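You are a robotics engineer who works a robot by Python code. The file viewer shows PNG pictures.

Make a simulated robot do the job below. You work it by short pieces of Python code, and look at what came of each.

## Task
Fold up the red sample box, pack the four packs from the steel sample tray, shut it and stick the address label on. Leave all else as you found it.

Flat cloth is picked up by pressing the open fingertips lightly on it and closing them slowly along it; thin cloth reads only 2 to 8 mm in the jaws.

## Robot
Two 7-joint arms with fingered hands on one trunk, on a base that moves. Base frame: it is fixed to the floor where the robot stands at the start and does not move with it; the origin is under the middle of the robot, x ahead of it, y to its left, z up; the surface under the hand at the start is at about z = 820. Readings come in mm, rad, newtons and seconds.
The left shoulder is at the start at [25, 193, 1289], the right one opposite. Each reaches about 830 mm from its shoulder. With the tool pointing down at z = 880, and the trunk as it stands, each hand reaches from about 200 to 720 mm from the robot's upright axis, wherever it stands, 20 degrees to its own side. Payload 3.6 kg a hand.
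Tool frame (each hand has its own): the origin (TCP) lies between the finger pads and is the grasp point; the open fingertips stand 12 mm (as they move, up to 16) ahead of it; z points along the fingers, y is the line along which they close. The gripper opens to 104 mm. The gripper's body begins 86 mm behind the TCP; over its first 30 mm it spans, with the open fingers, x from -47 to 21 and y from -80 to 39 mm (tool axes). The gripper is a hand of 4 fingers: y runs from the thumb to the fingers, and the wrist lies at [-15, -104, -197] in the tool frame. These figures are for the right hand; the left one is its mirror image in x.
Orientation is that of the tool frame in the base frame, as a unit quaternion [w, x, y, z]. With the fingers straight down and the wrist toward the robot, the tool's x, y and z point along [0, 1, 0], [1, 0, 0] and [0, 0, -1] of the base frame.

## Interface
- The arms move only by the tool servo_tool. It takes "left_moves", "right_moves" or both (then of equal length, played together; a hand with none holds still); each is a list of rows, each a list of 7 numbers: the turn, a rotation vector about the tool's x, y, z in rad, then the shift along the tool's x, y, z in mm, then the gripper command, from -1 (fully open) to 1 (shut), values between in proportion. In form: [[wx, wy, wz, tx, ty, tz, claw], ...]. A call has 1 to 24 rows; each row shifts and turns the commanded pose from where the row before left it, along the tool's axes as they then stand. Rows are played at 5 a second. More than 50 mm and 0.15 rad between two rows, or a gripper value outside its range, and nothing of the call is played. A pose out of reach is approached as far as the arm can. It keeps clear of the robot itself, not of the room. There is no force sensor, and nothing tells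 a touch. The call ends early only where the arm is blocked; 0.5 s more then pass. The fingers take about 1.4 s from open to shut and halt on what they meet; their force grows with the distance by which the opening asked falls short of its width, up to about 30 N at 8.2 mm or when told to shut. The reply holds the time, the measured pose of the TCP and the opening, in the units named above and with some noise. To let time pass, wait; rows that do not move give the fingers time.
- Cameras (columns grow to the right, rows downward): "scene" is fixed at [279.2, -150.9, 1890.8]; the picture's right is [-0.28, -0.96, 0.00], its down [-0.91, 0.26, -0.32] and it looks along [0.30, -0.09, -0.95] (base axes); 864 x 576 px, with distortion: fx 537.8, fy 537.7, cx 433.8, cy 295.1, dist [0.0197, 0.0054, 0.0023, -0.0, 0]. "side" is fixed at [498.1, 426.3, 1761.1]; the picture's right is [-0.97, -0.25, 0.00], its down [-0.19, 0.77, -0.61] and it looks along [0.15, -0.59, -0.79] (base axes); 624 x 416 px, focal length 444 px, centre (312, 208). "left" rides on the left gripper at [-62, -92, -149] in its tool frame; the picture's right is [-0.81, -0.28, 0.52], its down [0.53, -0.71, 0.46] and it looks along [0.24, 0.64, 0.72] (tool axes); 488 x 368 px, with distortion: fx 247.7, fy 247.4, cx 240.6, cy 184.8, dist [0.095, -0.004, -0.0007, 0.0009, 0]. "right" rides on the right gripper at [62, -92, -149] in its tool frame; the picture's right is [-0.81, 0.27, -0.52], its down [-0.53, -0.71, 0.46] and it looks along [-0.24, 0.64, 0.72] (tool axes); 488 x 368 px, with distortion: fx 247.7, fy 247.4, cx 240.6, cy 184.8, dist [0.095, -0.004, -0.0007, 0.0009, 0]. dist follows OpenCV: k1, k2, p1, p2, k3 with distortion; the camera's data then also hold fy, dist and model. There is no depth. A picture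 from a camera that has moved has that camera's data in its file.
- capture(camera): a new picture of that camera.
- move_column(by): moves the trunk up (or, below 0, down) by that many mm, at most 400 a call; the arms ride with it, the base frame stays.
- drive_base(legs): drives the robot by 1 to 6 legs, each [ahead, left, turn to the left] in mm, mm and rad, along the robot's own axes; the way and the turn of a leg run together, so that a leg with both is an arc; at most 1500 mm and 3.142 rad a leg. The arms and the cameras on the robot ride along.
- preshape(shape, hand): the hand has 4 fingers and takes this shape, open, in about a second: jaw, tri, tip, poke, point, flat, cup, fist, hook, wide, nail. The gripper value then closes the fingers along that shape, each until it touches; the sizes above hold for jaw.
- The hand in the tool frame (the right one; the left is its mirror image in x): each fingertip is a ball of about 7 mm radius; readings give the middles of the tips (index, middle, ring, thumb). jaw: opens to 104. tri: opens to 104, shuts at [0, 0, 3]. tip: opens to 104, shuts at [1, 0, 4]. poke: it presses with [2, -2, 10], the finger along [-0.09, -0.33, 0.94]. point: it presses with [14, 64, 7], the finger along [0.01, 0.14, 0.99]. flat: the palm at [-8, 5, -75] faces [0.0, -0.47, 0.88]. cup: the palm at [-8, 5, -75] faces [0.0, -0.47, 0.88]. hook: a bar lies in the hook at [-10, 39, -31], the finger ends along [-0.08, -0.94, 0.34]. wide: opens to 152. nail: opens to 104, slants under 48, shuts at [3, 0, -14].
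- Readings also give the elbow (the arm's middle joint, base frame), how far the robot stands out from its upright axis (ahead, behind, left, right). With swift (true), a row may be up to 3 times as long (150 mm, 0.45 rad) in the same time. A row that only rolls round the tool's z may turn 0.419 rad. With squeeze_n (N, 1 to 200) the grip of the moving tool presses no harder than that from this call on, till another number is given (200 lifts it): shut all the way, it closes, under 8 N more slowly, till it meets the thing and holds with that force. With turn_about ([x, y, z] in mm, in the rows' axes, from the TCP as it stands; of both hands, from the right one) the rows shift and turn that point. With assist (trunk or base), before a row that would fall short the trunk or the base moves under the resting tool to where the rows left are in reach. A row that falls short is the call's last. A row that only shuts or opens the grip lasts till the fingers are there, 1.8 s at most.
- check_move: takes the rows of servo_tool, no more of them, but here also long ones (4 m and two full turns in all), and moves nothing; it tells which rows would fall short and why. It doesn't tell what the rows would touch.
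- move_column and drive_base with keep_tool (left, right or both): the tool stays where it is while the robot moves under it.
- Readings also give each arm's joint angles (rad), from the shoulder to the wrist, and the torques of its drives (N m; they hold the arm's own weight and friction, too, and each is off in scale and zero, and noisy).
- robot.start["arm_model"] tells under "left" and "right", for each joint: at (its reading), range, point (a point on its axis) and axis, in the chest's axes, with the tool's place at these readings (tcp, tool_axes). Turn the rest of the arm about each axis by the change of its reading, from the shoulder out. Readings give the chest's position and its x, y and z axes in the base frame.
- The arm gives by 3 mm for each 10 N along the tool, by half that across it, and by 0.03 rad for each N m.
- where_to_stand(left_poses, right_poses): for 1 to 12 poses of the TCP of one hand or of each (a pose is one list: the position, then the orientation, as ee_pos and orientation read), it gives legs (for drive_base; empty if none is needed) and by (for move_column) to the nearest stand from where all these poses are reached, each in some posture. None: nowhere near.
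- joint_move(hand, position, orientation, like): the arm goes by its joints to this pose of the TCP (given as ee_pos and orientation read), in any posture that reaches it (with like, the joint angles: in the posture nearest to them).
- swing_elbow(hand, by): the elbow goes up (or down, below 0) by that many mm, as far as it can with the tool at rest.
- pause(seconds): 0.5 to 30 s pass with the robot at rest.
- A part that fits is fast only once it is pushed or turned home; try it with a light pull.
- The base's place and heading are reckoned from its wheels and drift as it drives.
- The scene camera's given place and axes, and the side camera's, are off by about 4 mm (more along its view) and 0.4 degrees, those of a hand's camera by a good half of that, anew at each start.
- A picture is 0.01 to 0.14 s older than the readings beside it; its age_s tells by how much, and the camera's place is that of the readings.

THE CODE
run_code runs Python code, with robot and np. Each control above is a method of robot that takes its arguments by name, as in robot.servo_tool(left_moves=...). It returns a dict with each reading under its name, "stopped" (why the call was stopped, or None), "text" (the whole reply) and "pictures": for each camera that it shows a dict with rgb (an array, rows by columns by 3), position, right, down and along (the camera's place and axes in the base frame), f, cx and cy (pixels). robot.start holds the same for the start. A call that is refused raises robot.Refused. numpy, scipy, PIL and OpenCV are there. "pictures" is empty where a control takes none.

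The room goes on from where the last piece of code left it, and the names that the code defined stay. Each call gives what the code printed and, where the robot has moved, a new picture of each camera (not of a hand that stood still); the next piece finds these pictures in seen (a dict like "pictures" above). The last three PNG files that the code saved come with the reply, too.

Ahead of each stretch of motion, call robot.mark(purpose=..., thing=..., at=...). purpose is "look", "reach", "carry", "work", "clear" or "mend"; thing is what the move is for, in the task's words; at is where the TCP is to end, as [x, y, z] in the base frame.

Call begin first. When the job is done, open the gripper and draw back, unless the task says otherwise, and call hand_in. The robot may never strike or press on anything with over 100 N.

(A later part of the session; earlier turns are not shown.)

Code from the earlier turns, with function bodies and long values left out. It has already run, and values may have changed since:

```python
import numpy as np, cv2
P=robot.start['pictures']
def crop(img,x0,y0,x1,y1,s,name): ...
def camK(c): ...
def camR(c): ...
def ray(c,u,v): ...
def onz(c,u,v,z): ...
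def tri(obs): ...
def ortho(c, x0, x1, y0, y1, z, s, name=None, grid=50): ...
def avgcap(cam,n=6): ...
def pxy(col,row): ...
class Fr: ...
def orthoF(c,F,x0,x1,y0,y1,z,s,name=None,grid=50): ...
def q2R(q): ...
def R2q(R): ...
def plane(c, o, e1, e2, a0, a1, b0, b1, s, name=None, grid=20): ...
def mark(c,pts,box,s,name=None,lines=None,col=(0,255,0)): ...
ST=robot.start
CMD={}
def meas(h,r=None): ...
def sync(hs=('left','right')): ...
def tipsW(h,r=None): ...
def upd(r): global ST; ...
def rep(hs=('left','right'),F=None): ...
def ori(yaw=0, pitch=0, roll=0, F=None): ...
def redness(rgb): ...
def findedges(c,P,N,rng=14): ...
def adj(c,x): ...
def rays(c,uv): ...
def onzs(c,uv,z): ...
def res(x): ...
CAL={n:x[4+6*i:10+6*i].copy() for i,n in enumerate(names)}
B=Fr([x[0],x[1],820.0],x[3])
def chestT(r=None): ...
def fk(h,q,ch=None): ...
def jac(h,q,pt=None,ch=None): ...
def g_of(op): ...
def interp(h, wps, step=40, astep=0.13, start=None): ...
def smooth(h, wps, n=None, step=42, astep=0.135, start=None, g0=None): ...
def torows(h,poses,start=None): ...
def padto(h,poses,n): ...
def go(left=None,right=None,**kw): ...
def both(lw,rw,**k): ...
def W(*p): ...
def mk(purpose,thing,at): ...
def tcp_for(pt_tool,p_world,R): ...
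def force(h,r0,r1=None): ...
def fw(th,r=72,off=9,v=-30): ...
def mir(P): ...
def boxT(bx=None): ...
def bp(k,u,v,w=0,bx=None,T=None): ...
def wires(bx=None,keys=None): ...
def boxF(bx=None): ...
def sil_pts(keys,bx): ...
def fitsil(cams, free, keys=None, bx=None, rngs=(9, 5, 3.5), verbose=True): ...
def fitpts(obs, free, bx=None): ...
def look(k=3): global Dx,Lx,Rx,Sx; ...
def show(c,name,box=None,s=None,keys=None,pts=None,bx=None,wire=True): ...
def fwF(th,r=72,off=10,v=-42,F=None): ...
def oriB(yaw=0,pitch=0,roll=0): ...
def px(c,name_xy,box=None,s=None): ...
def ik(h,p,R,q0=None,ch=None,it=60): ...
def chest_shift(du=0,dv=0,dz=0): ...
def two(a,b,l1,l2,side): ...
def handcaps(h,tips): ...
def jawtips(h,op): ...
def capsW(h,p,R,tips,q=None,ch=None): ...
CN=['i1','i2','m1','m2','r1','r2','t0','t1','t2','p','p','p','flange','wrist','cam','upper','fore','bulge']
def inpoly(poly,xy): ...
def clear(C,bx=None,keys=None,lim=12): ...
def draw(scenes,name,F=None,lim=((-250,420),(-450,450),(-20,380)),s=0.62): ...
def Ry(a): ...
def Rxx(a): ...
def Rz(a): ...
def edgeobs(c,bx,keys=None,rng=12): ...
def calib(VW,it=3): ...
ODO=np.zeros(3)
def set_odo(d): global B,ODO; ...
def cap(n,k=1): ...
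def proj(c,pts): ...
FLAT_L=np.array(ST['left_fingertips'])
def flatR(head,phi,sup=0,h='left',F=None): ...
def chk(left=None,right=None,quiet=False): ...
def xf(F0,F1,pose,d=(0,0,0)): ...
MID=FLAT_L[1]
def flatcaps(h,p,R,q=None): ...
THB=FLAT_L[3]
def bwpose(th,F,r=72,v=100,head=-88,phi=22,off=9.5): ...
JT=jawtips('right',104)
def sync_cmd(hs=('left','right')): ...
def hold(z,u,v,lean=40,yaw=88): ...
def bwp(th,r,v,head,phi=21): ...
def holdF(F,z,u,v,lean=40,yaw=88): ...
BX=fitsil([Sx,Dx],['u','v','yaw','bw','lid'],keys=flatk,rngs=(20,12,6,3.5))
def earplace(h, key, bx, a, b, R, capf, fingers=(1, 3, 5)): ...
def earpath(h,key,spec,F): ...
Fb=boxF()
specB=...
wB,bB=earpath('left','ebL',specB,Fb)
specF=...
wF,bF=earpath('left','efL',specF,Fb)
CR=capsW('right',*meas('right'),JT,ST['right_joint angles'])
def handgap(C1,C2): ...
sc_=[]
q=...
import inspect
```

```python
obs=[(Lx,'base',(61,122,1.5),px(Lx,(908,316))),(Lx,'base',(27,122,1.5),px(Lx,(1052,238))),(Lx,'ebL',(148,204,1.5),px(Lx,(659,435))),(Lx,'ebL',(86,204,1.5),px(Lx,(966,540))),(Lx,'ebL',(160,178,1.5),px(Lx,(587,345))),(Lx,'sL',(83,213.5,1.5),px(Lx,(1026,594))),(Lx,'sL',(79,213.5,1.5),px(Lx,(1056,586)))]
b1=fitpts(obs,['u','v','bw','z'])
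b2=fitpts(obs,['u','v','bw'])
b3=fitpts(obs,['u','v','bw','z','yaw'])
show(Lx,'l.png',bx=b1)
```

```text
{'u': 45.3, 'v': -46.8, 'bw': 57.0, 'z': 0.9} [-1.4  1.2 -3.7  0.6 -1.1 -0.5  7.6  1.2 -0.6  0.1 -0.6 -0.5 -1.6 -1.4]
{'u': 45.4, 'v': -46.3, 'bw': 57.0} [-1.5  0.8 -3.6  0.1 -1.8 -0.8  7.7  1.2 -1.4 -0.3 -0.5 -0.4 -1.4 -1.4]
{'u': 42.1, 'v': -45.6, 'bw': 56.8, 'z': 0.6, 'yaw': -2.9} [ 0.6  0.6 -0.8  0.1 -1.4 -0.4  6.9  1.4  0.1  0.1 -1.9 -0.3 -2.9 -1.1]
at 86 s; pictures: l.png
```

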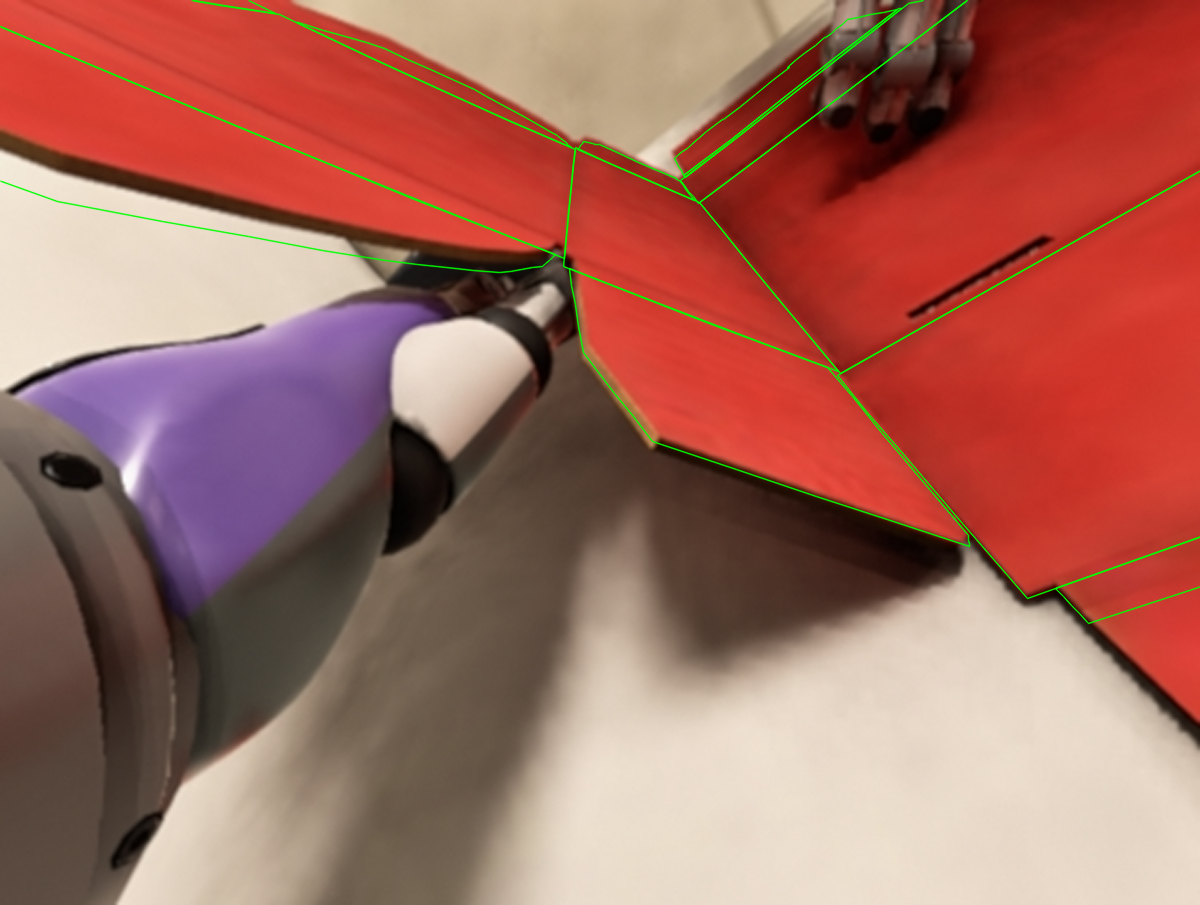

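```python
Fo=boxF()
d=B.R@np.array([-5,1.5,0]); set_odo(ODO-[d[0],d[1],0]); Fb=boxF()
wB=[(w[0]+d,w[1],None) for w in wB]; wF=[(w[0]+d,w[1],None) for w in wF]
def tipsF(p,R,h='left'): return Fb.l(p+(FLAT_L*([1,1,1] if h=='left' else [-1,1,1]))@R.T)
for w in [CMD['left']]+wB+wF:
    fd=(w[1]@[0,0.785,0.619])@Fb.R
    print(tipsF(w[0],w[1]).round(0).tolist(), 'head',np.degrees(np.arctan2(fd[1],fd[0])).round(0), 'elev',np.degrees(np.arcsin(fd[2])).round(0))
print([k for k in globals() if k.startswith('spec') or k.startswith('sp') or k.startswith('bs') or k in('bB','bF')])
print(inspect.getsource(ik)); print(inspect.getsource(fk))
```

```text
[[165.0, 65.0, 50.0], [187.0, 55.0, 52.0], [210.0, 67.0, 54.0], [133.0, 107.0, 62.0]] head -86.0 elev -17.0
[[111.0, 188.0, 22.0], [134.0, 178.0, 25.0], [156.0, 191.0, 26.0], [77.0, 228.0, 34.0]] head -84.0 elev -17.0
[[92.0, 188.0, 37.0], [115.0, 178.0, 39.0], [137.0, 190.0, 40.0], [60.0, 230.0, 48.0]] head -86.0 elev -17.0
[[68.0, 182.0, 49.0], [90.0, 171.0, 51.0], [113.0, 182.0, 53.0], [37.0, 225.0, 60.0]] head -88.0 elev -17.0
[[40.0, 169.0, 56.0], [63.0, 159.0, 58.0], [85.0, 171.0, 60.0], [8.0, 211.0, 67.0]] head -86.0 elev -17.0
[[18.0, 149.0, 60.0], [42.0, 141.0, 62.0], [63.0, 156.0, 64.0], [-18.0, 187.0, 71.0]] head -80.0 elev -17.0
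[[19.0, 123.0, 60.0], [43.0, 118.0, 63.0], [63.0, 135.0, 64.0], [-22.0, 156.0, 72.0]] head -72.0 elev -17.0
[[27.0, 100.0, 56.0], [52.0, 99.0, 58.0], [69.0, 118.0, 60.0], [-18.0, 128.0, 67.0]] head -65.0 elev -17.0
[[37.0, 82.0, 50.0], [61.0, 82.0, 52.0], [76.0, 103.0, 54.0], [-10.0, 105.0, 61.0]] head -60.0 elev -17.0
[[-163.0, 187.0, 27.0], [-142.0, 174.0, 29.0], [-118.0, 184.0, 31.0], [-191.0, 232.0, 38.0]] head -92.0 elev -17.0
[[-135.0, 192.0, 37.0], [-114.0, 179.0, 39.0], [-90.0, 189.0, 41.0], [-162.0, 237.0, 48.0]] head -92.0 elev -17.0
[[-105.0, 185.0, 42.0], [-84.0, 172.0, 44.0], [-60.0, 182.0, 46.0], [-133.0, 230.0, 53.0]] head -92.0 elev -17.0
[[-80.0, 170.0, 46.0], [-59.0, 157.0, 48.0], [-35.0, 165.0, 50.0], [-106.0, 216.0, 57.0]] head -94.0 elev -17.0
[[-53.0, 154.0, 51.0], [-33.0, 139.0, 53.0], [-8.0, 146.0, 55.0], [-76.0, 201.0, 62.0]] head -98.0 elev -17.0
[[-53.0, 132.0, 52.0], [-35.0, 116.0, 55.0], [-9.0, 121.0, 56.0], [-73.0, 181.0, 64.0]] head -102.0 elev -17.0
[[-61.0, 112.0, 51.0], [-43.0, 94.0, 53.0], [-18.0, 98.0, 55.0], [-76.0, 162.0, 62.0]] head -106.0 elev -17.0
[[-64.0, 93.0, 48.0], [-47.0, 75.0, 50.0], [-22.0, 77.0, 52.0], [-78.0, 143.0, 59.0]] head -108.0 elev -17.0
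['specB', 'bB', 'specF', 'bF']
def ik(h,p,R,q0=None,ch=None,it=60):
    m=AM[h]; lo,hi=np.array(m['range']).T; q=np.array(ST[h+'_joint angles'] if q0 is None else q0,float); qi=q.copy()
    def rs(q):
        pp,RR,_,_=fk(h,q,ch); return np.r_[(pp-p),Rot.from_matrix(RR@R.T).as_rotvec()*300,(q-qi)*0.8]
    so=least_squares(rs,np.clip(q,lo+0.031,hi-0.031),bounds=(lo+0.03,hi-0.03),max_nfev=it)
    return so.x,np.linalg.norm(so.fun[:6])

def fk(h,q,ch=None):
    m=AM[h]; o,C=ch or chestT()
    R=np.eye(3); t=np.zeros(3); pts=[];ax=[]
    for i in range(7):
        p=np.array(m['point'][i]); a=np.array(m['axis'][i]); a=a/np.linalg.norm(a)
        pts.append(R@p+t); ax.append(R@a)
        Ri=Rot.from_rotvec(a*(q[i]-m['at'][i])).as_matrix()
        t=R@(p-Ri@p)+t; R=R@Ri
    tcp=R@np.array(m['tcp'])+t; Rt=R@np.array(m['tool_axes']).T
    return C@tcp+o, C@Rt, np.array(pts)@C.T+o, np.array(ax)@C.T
at 86 s; pictures: none, as the robot has not moved
```

```python
print(specB,specF)
def sh(w,du=0,dv=0,dz=0,F=None,g=None): return (w[0]+(F or Fb).R@np.array([du,dv,dz],float),w[1],g)
c0=(*CMD['left'],None)
wp=[sh(c0,6,60,-8),sh(c0,0,116,-16),sh(wB[0],16,2,-1)]
L=smooth('left',wp)
q=None
for p,R,g in L:
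    q,e=ik('left',p,R,q); print(tipsF(p,R)[[0,3]].round(0).tolist(),round(e,1),clear(flatcaps('left',p,R,q),dict(BX,bw=50),lim=6))
ok=chk(left=L)
```

```text
[(-2, 54, 34, 62, -84), (14, 64, 36, 62, -86), (36, 70, 40, 62, -88), (60, 72, 42, 62, -86), (84, 70, 42, 62, -80), (106, 66, 40, 60, -72), (126, 62, 36, 58, -65), (143, 58, 34, 56, -60)] [(-14, 70, 40, 62, -92), (10, 76, 40, 62, -92), (36, 80, 40, 62, -92), (62, 80, 40, 62, -94), (86, 78, 40, 62, -98), (108, 74, 38, 60, -102), (128, 68, 34, 58, -106), (143, 64, 32, 56, -108)]
[[169.0, 89.0, 47.0], [137.0, 130.0, 59.0]] 0.0 {'bw/t2': -3, 'lid/t2': 5, 'ebL/t1': -1, 'ebL/t2': -4, 'dL/t1': 3, 'dL/t2': 1, 'dL/p': 0}
[[171.0, 128.0, 42.0], [139.0, 170.0, 53.0]] 0.0 {'ebL/t1': 6, 'ebL/t2': 1}
[[168.0, 170.0, 37.0], [136.0, 212.0, 48.0]] 0.0 {'ebL/t2': 5}
[[148.0, 190.0, 28.0], [115.0, 231.0, 39.0]] 0.0 {}
[[127.0, 190.0, 21.0], [93.0, 230.0, 33.0]] 0.0 {}
every row is in reach
at 86 s; pictures: scene, side
```

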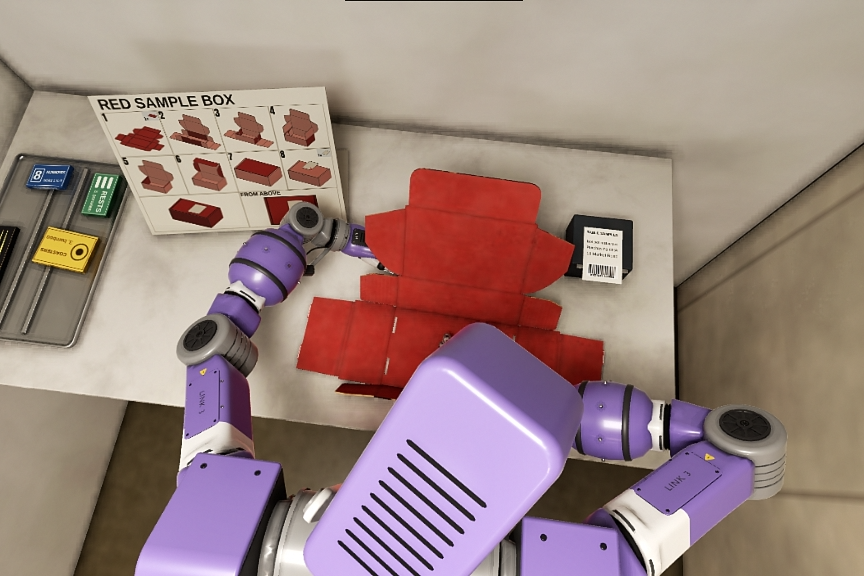

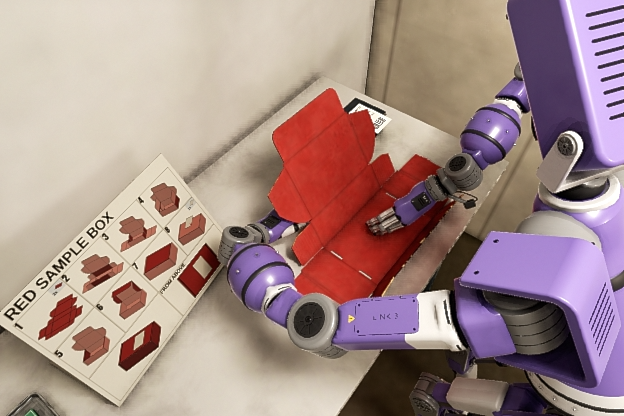

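```python
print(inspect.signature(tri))
look()
pr=[((326.5,87),(165,154)),((150,234),(125.5,405.5))]
P=[tri([Sx,Dx],[a,b]) if len(inspect.signature(tri).parameters)==2 else tri(Sx,a,Dx,b) for a,b in pr]
print(P)
show(Sx,'s.png',box=(70,70,370,270),wire=False); show(Dx,'d.png',box=(0,130,280,416),wire=False)
```

```text
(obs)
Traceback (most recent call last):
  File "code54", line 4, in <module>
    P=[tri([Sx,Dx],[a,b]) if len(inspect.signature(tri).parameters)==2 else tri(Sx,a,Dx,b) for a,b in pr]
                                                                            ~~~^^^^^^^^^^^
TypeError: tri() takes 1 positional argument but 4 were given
at 86 s; pictures: none, as the robot has not moved
```

```python
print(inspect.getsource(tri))
show(Sx,'s.png',box=(70,70,370,270),wire=False); show(Dx,'d.png',box=(0,130,280,416),wire=False)
for a,b in pr:
    t=tri([(Sx,a),(Dx,b)]); print(t, B.l(t[0] if isinstance(t,tuple) else t))
```

```text
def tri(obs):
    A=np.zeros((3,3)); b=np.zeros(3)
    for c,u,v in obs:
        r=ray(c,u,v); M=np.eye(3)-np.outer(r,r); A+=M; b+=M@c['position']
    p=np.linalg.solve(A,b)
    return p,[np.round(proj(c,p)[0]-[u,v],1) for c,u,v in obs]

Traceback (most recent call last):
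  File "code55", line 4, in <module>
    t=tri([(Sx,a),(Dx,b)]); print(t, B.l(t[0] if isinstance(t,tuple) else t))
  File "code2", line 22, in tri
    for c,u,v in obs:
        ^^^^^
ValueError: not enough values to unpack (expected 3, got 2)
at 86 s; pictures: s.png, d.png
```

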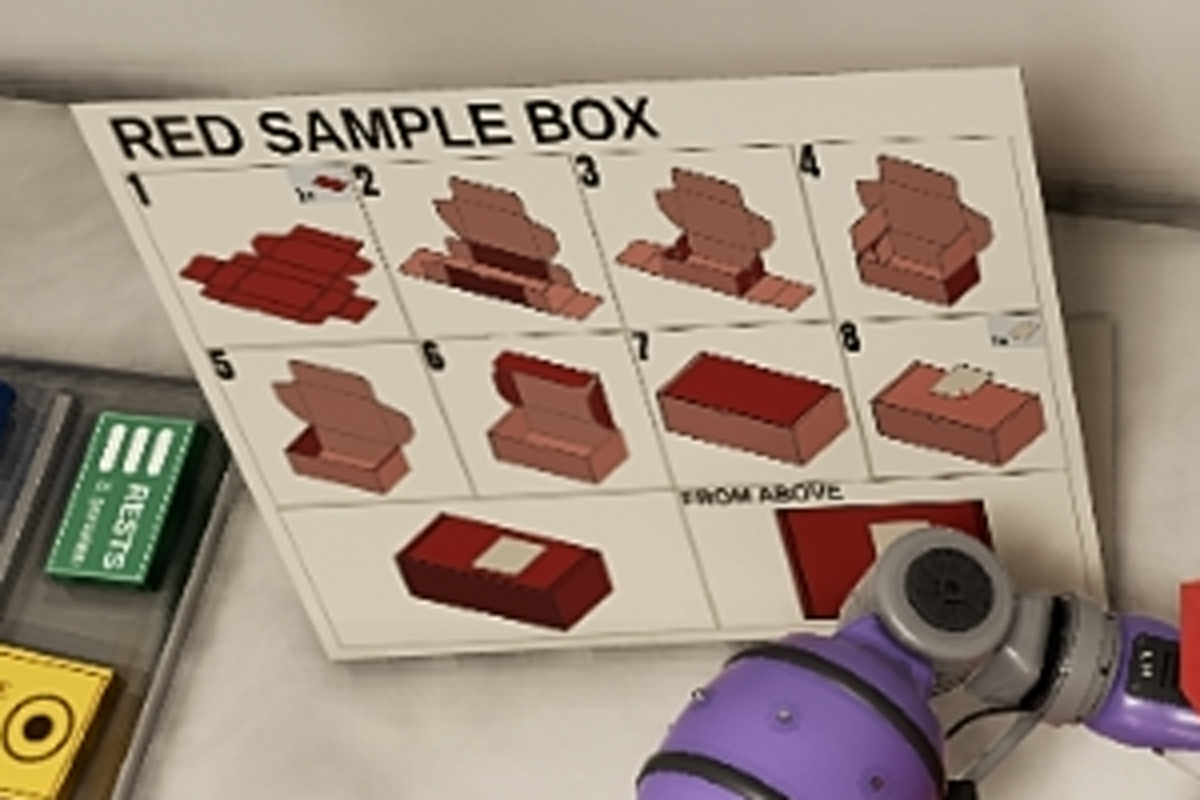

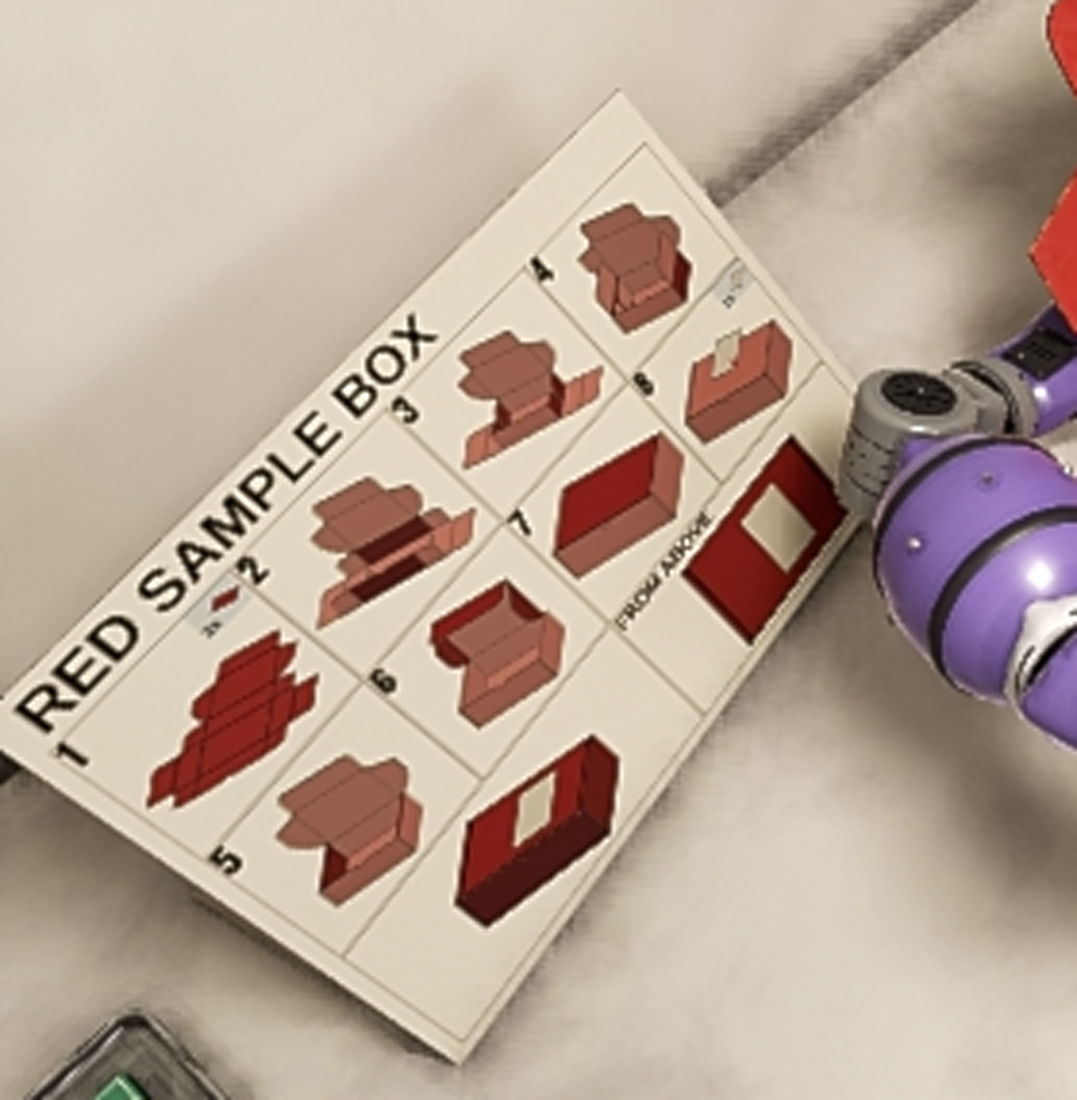

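```python
sb=(70,70,370,270); db=(0,130,280,416)
tr=tri([(Sx,*px(Sx,(1019,67),sb)),(Dx,*px(Dx,(618,89),db))]); bl=tri([(Sx,*px(Sx,(333,660),sb)),(Dx,*px(Dx,(458,1064),db))])
print(B.l(tr[0]),tr[1],B.l(bl[0]),bl[1])
r=ray(Sx,*px(Sx,(71,104),sb)); tl=Sx['position']+r*(tr[0][2]-Sx['position'][2])/r[2]
CARD=np.array([B.l(x) for x in (bl[0],bl[0]+tr[0]-tl,tr[0],tl)]); print(CARD.round(0))
def cardgap(C):
    a,b=CARD[1]-CARD[0],CARD[3]-CARD[0]
    G=(CARD[0]+np.linspace(0,1,45)[:,None,None]*a+np.linspace(0,1,30)[None,:,None]*b).reshape(-1,3); G=B.w(G); m=(1e9,)
    for n,(p,q,r) in zip(CN,C):
        dd=np.linalg.norm(np.linspace(p,q,7)[:,None]-G[None],axis=2).min()-r
        if dd<m[0]: m=(round(float(dd)),n)
    return m
q=None
for p,R,g in [c0]+L+wB:
    q,e=ik('left',p,R,q); print(cardgap(flatcaps('left',p,R,q)), B.l(fk('left',q)[2][5]).round(0))
```

```text
[455.445 234.586 265.465] [array([-0.1, -0.5]), array([0.3, 0.3])] [234.564 623.954   0.799] [array([-0.1, -0.5]), array([0.5, 0.3])]
[[235. 624.   1.]
 [309. 209.   1.]
 [455. 235. 265.]
 [381. 649. 265.]]
(74, 'wrist') [235. 260. 144.]
(64, 'wrist') [240. 284. 141.]
(53, 'wrist') [243. 323. 135.]
(45, 'wrist') [242. 365. 130.]
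(59, 'wrist') [217. 386. 121.]
(77, 'wrist') [193. 387. 115.]
(91, 'wrist') [176. 385. 116.]
(107, 'wrist') [166. 386. 130.]
(127, 'wrist') [151. 380. 142.]
(164, 'wrist') [114. 369. 149.]
(209, 'p') [ 65. 350. 153.]
(223, 'r1') [ 30. 320. 154.]
(229, 'r1') [  8. 290. 149.]
(232, 'r1') [ -4. 264. 143.]
at 86 s; pictures: none, as the robot has not moved
```

```python
mk('reach','red sample box: back left ear',L[-1][0])
r=go(left=L); rep(('left','right'),Fb)
look(); 
b=fitsil([Sx,Dx],['u','v','yaw','bw','lid'])
show(Sx,'s.png',box=(270,130,660,450),bx=b); show(Lx,'l.png',bx=b)
```

```text
left tcp [131.  269.6 -32.4] err [ 1.  -1.3 -0.5] rot [ 0.2 -0.3  0. ] open 96.0 flat
   tips [[126.8, 187.4, 24.9], [151.5, 178.9, 20.8], [171.9, 190.5, 25.0], [93.9, 229.1, 32.7]] tool [[-12.6, 96.4, -24.6], [11.1, 105.2, -16.8], [32.6, 97.9, -24.0], [-40.9, 57.2, -48.1]]
   q [1.281, 0.735, -1.051, 0.86, 2.243, -1.279, -1.808] tau [15.38, 5.15, 5.17, 3.19, 1.08, -0.41, 0.07] elb [-142.  420.  222.]
right tcp [  6.  -45.2  12.9] err [-0.4  3.7  9.1] rot [ 0.2 -0.8  0.4] open 99.8 jaw
   tips [[5.8, 11.4, 8.2], [20.3, 12.5, 18.7], [31.3, 12.7, 31.9], [4.6, -104.6, 8.4]] tool [[6.6, 56.3, 3.9], [-11.2, 58.5, 4.2], [-27.9, 59.8, 0.3], [0.1, -59.6, 2.4]]
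   q [1.749, 0.995, -2.136, 2.318, -0.154, -0.62, 0.534] tau [4.29, 2.87, -2.91, -1.12, 1.77, -0.67, 0.29] elb [-131. -408.  311.]
t 87.5 base [146.8, -53.0, -0.41] chest [188.2, -69.7, 1205.6] [0.8266, -0.3628, -0.4302]
{'u': (50.4, 0.2), 'v': (-48.1, 0.3), 'yaw': (-1.9, 0.1), 'bw': (58.5, 0.6), 'lid': (-0.6, 0.8)} n [207, 209] rms 0.62
at 88 s; pictures: scene, left, side, s.png, l.png
```

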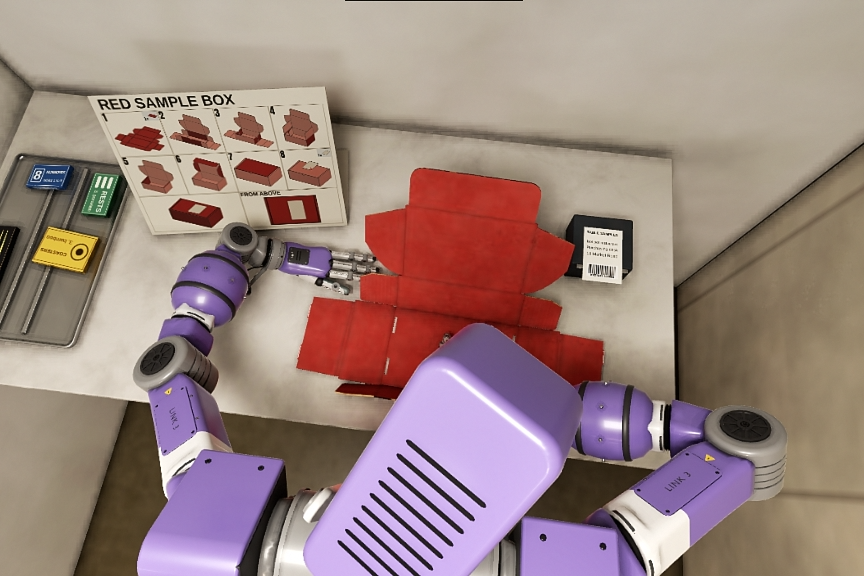

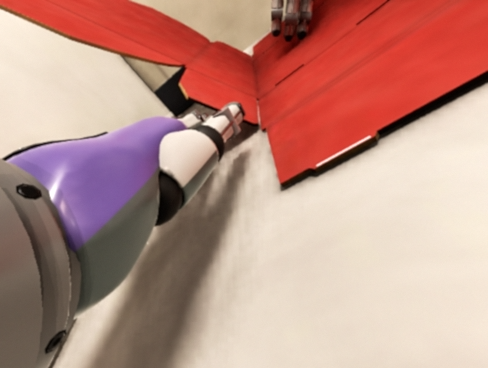

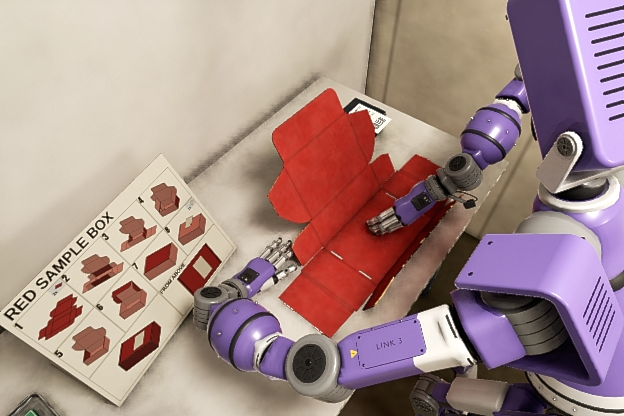

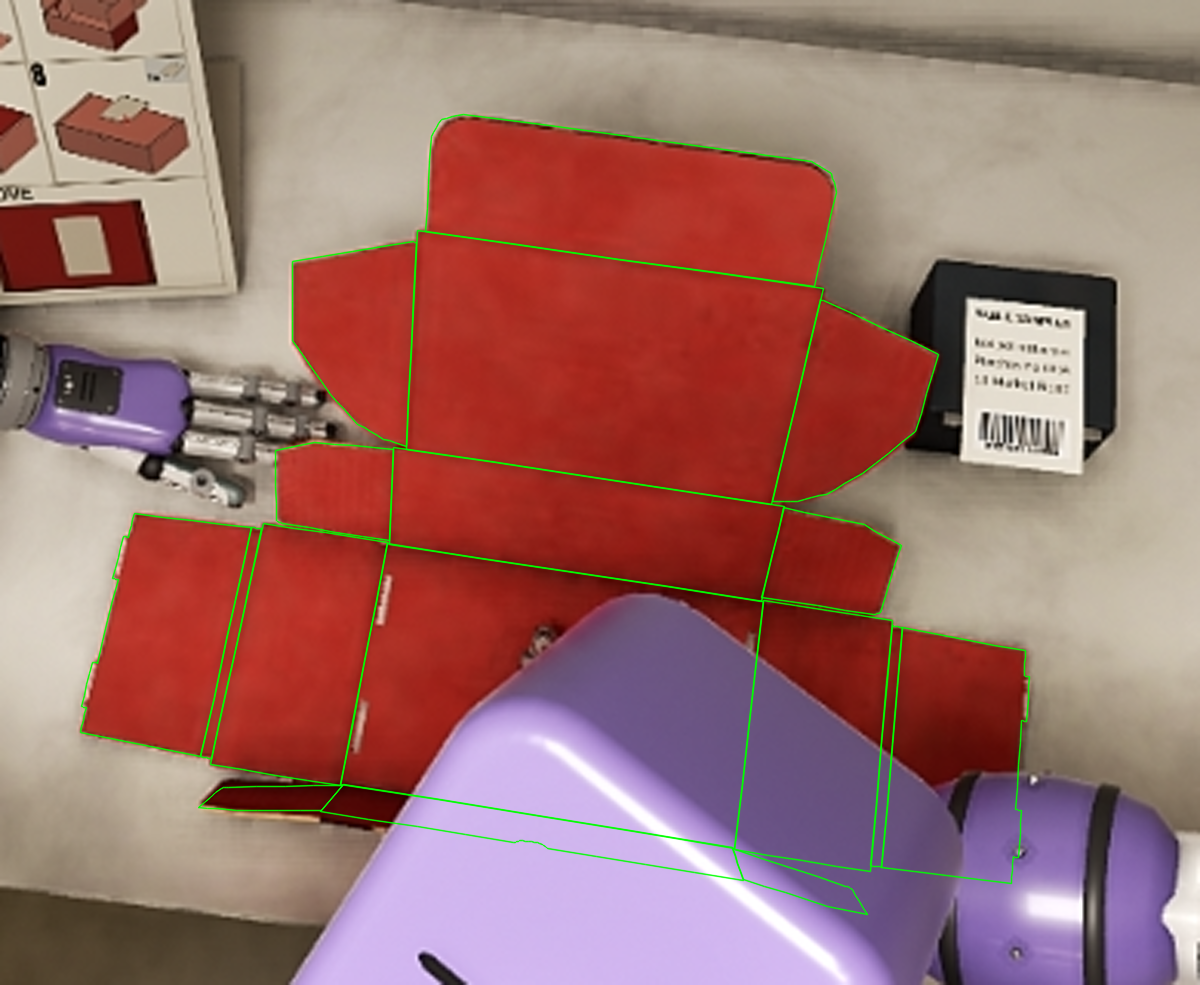

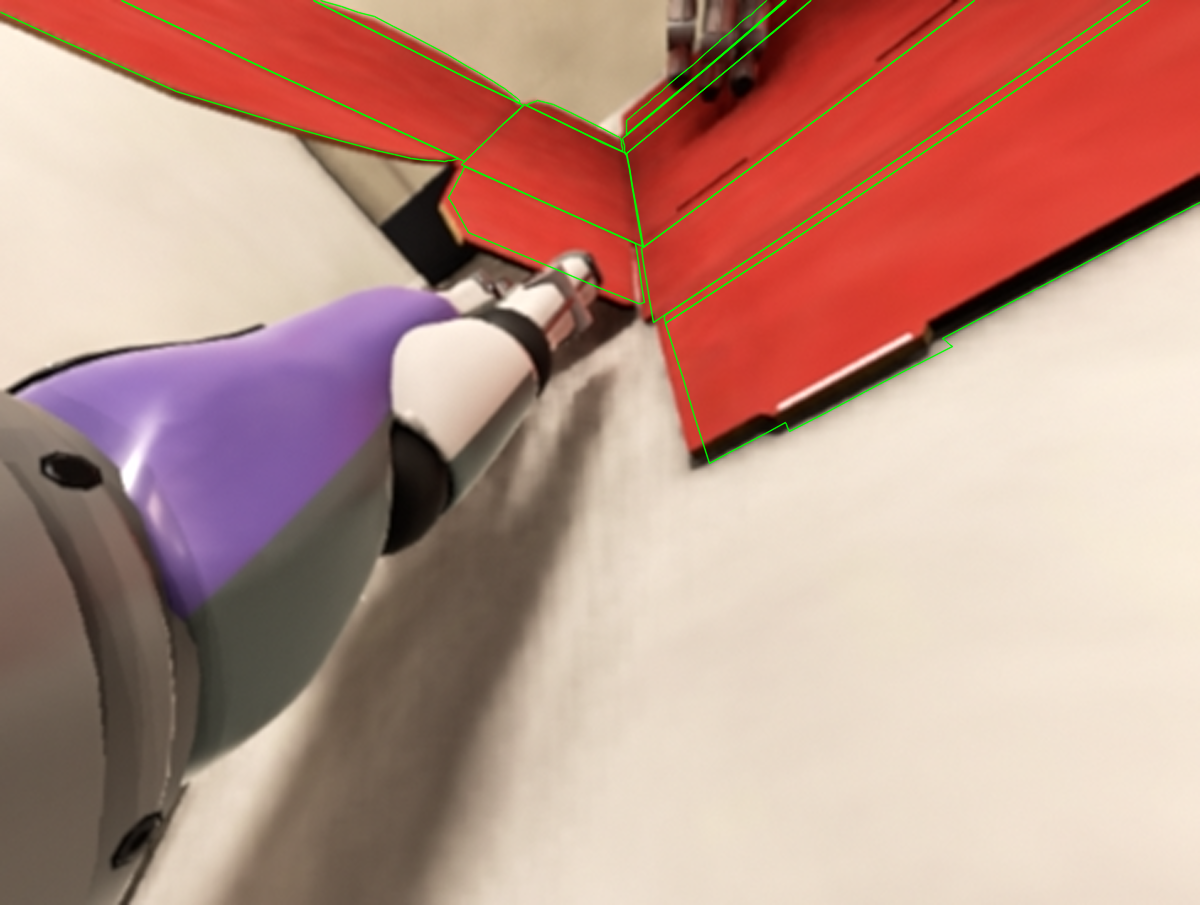

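```python
BX.update(bw=58.5)
r0=ST
L=smooth('left',wB[1:5],step=22)
mk('work','red sample box: fold back left ear in',wB[-1][0])
r=go(left=L); rep(('left','right'),Fb); print(force('left',r0))
look()
b=dict(BX,ebL=84,bw=68)
b=fitsil([Sx,Dx],['u','v','yaw','bw','lid'],bx=b)
show(Sx,'s.png',box=(270,130,660,450),bx=b); show(Lx,'l.png',bx=b); show(Dx,'d.png',box=(200,30,520,350),bx=b)
```

```text
left tcp [ 14.6 230.3   6.8] err [-0.9 -0.   0.3] rot [-0.1 -0.2  0. ] open 0.2 flat
   tips [[16.1, 148.3, 64.5], [41.1, 140.5, 67.5], [60.9, 154.6, 64.6], [-19.6, 187.7, 72.2]] tool [[-12.6, 96.4, -24.6], [10.6, 108.6, -23.0], [32.6, 97.9, -24.0], [-40.9, 57.2, -48.1]]
   q [1.0, 1.162, -1.021, 1.719, 2.265, -0.829, -1.543] tau [9.48, 7.39, 5.96, 4.2, 0.88, -0.1, 0.06] elb [-245.  502.  260.]
right tcp [  5.9 -45.1  12.9] err [-0.5  3.8  9.1] rot [ 0.2 -0.8  0.4] open 100.2 jaw
   tips [[5.6, 11.5, 8.2], [20.1, 12.6, 18.7], [31.2, 12.8, 31.9], [4.0, -105.1, 8.2]] tool [[6.6, 56.3, 3.9], [-11.2, 58.5, 4.2], [-27.9, 59.8, 0.3], [0.6, -60.1, 2.3]]
   q [1.749, 0.995, -2.136, 2.32, -0.154, -0.621, 0.534] tau [3.38, 3.53, -2.43, -1.49, 1.58, -0.42, 0.27] elb [-128. -407.  310.]
t 90.1 base [146.8, -53.0, -0.41] chest [188.3, -69.6, 1205.3] [0.8265, -0.3627, -0.4306]
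[-0.1 -0.1  3.2]
{'u': (50.3, 0.3), 'v': (-48.2, 0.3), 'yaw': (-1.9, 0.1), 'bw': (60.9, 0.5), 'lid': (-1.6, 0.7)} n [194, 180] rms 0.69
at 90 s; pictures: scene, left, side, s.png, l.png, d.png
```

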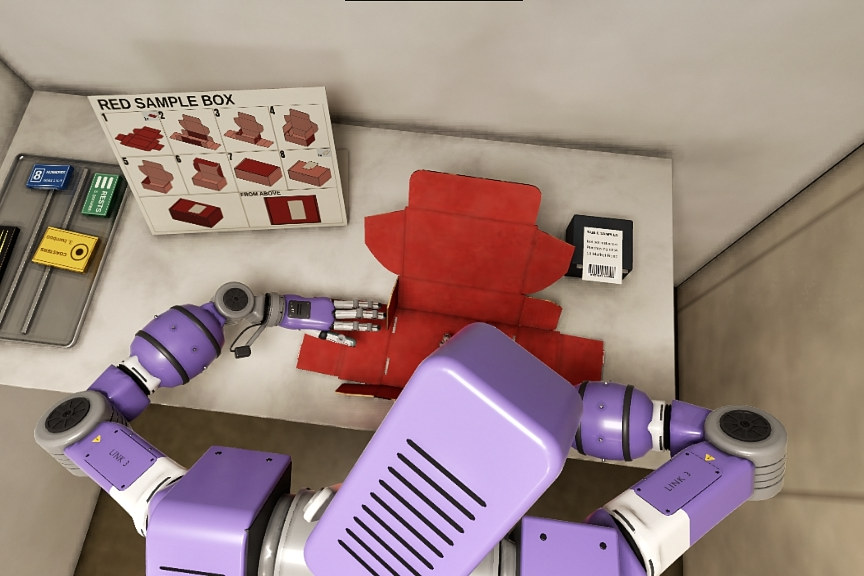

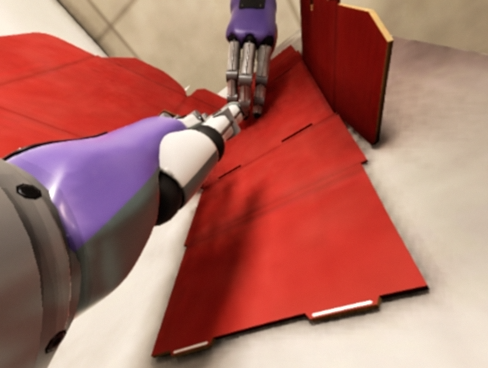

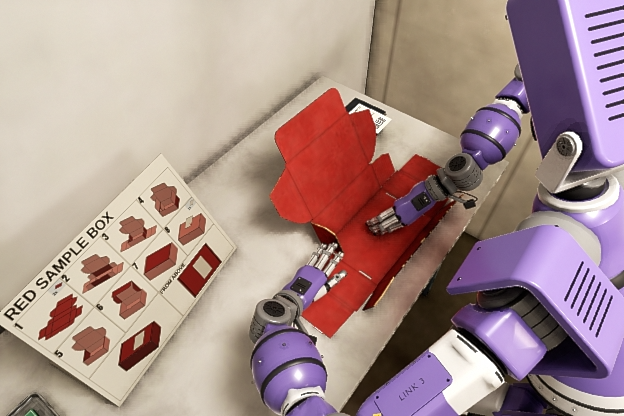

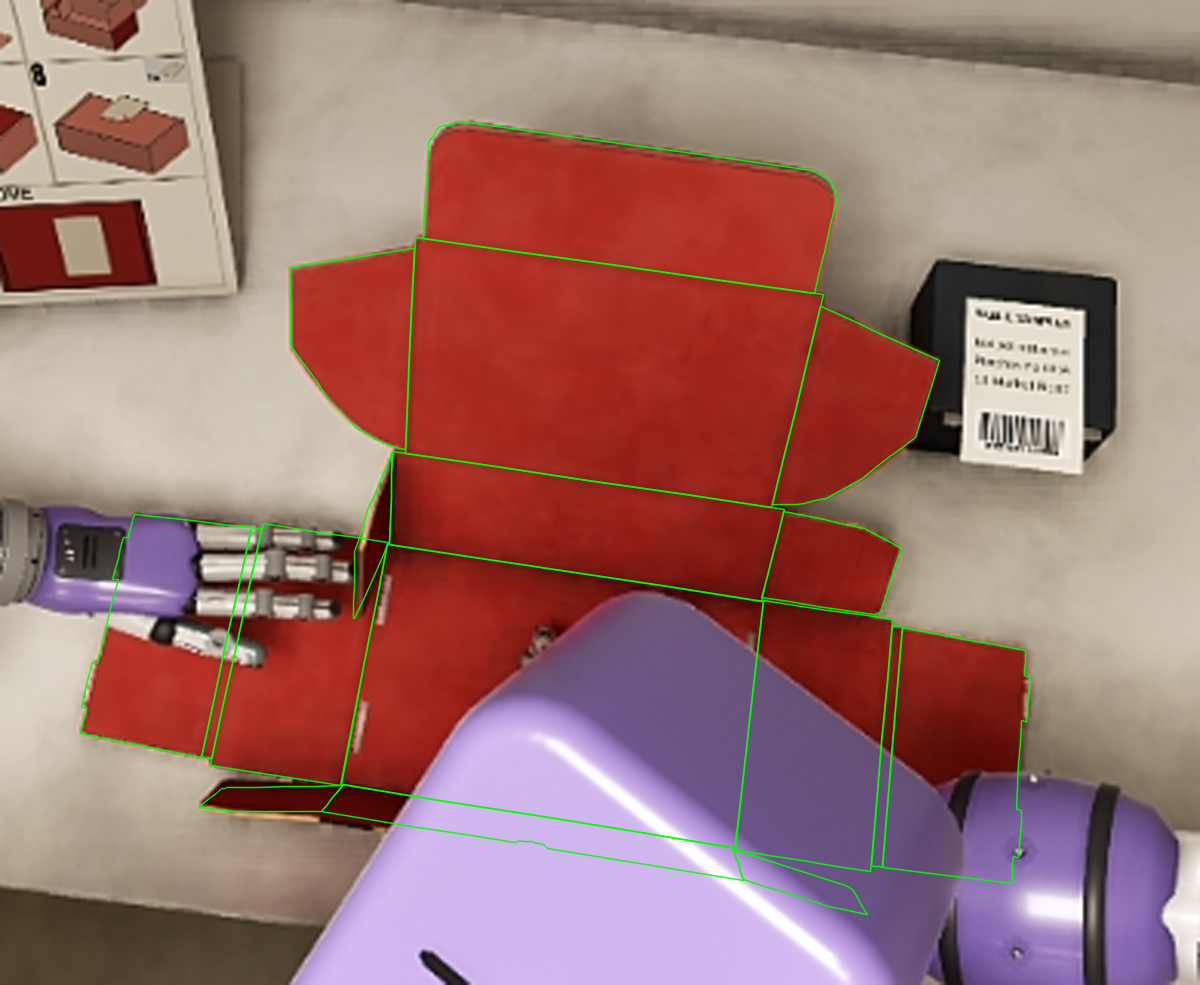

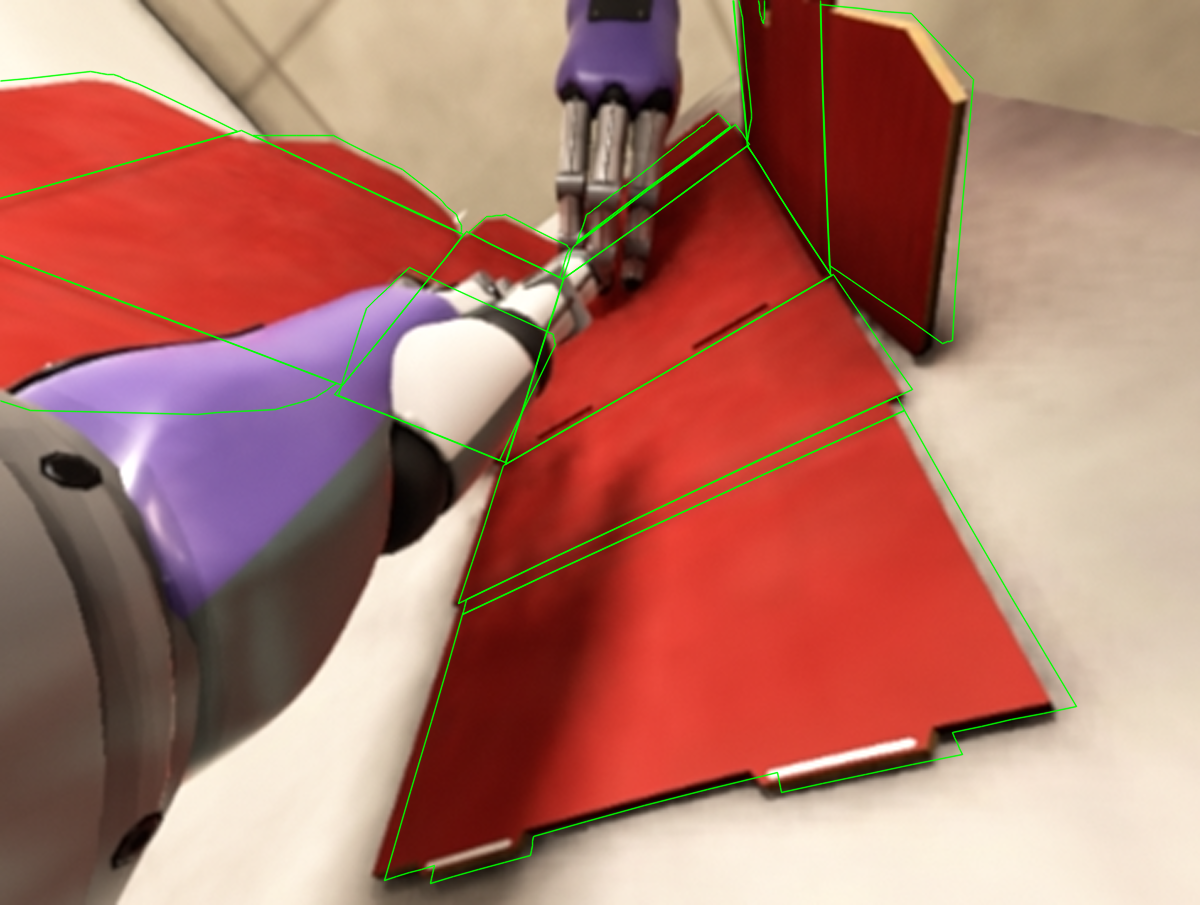

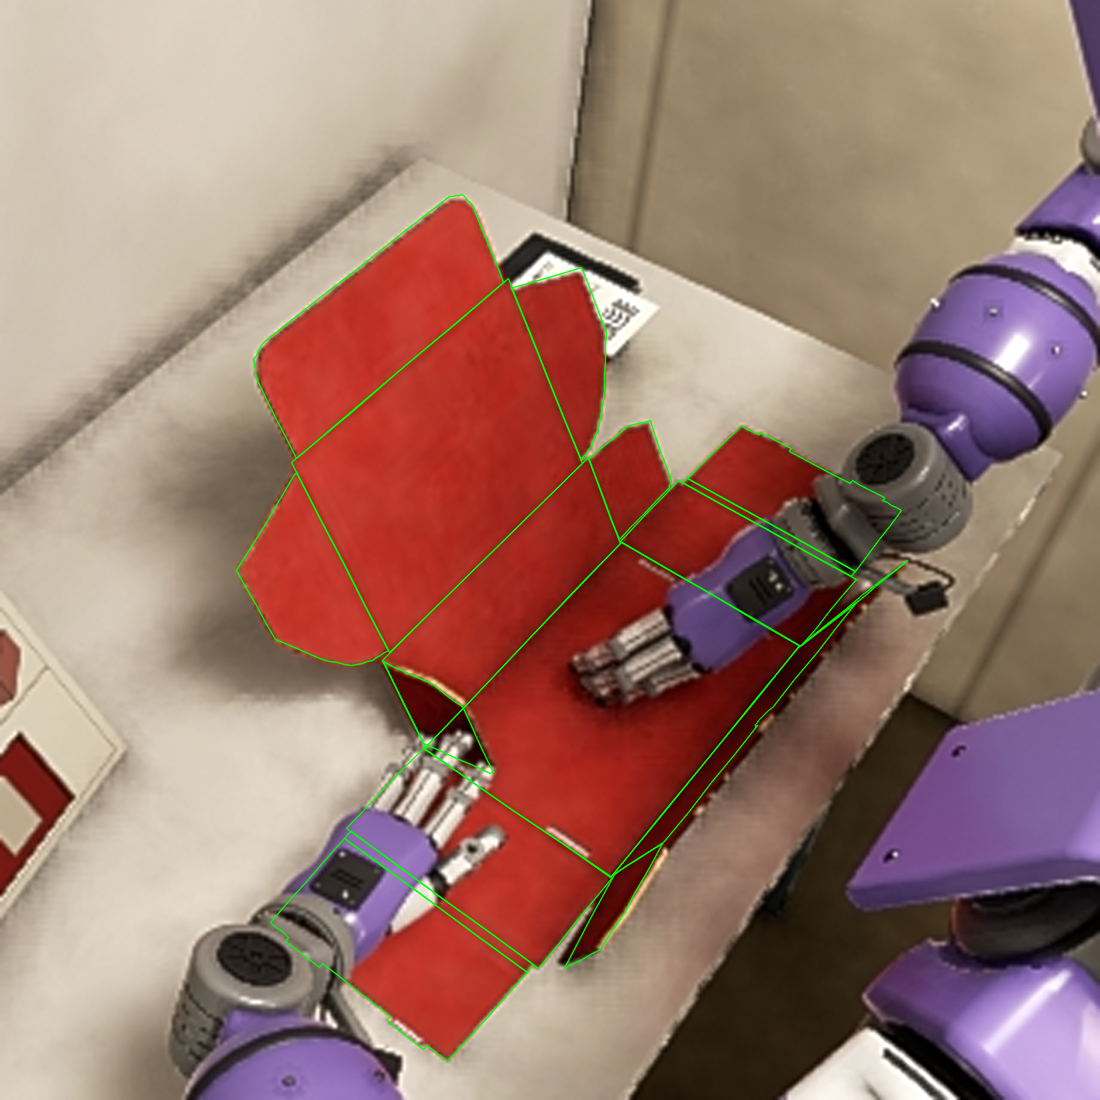

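```python
L=smooth('left',wB[5:],step=22)
r=go(left=L); rep(('left',),Fb); print(force('left',r0))
look()
b=dict(BX,ebL=140,bw=58)
b=fitsil([Sx,Dx],['u','v','yaw','bw','lid'],bx=b)
show(Sx,'s.png',box=(350,240,500,360),bx=b); show(Dx,'d.png',box=(280,170,400,290),bx=b)
```

```text
left tcp [  5.6 156.1  -3.5] err [-0.9 -1.   0. ] rot [-0.  -0.2 -0.1] open 0.2 flat
   tips [[34.9, 79.5, 54.1], [60.7, 82.1, 52.4], [74.9, 100.6, 54.3], [-12.1, 104.4, 61.8]] tool [[-12.6, 96.4, -24.6], [11.1, 105.6, -19.1], [32.6, 97.9, -24.0], [-40.9, 57.2, -48.1]]
   q [1.14, 1.173, -1.389, 2.039, 1.515, -0.194, -0.609] tau [8.26, 5.66, 5.62, 4.44, 0.38, 0.63, 0.06] elb [-238.  504.  272.]
t 92.0 base [146.8, -53.0, -0.41] chest [187.9, -69.6, 1208.4] [0.8276, -0.3632, -0.428]
[-6.2  5.4  6.9]
{'u': (50.2, 0.3), 'v': (-47.7, 0.3), 'yaw': (-2.0, 0.1), 'bw': (52.6, 0.6), 'lid': (-0.0, 0.9)} n [228, 188] rms 0.6
at 94 s; pictures: scene, right, left, side, s.png, d.png
```

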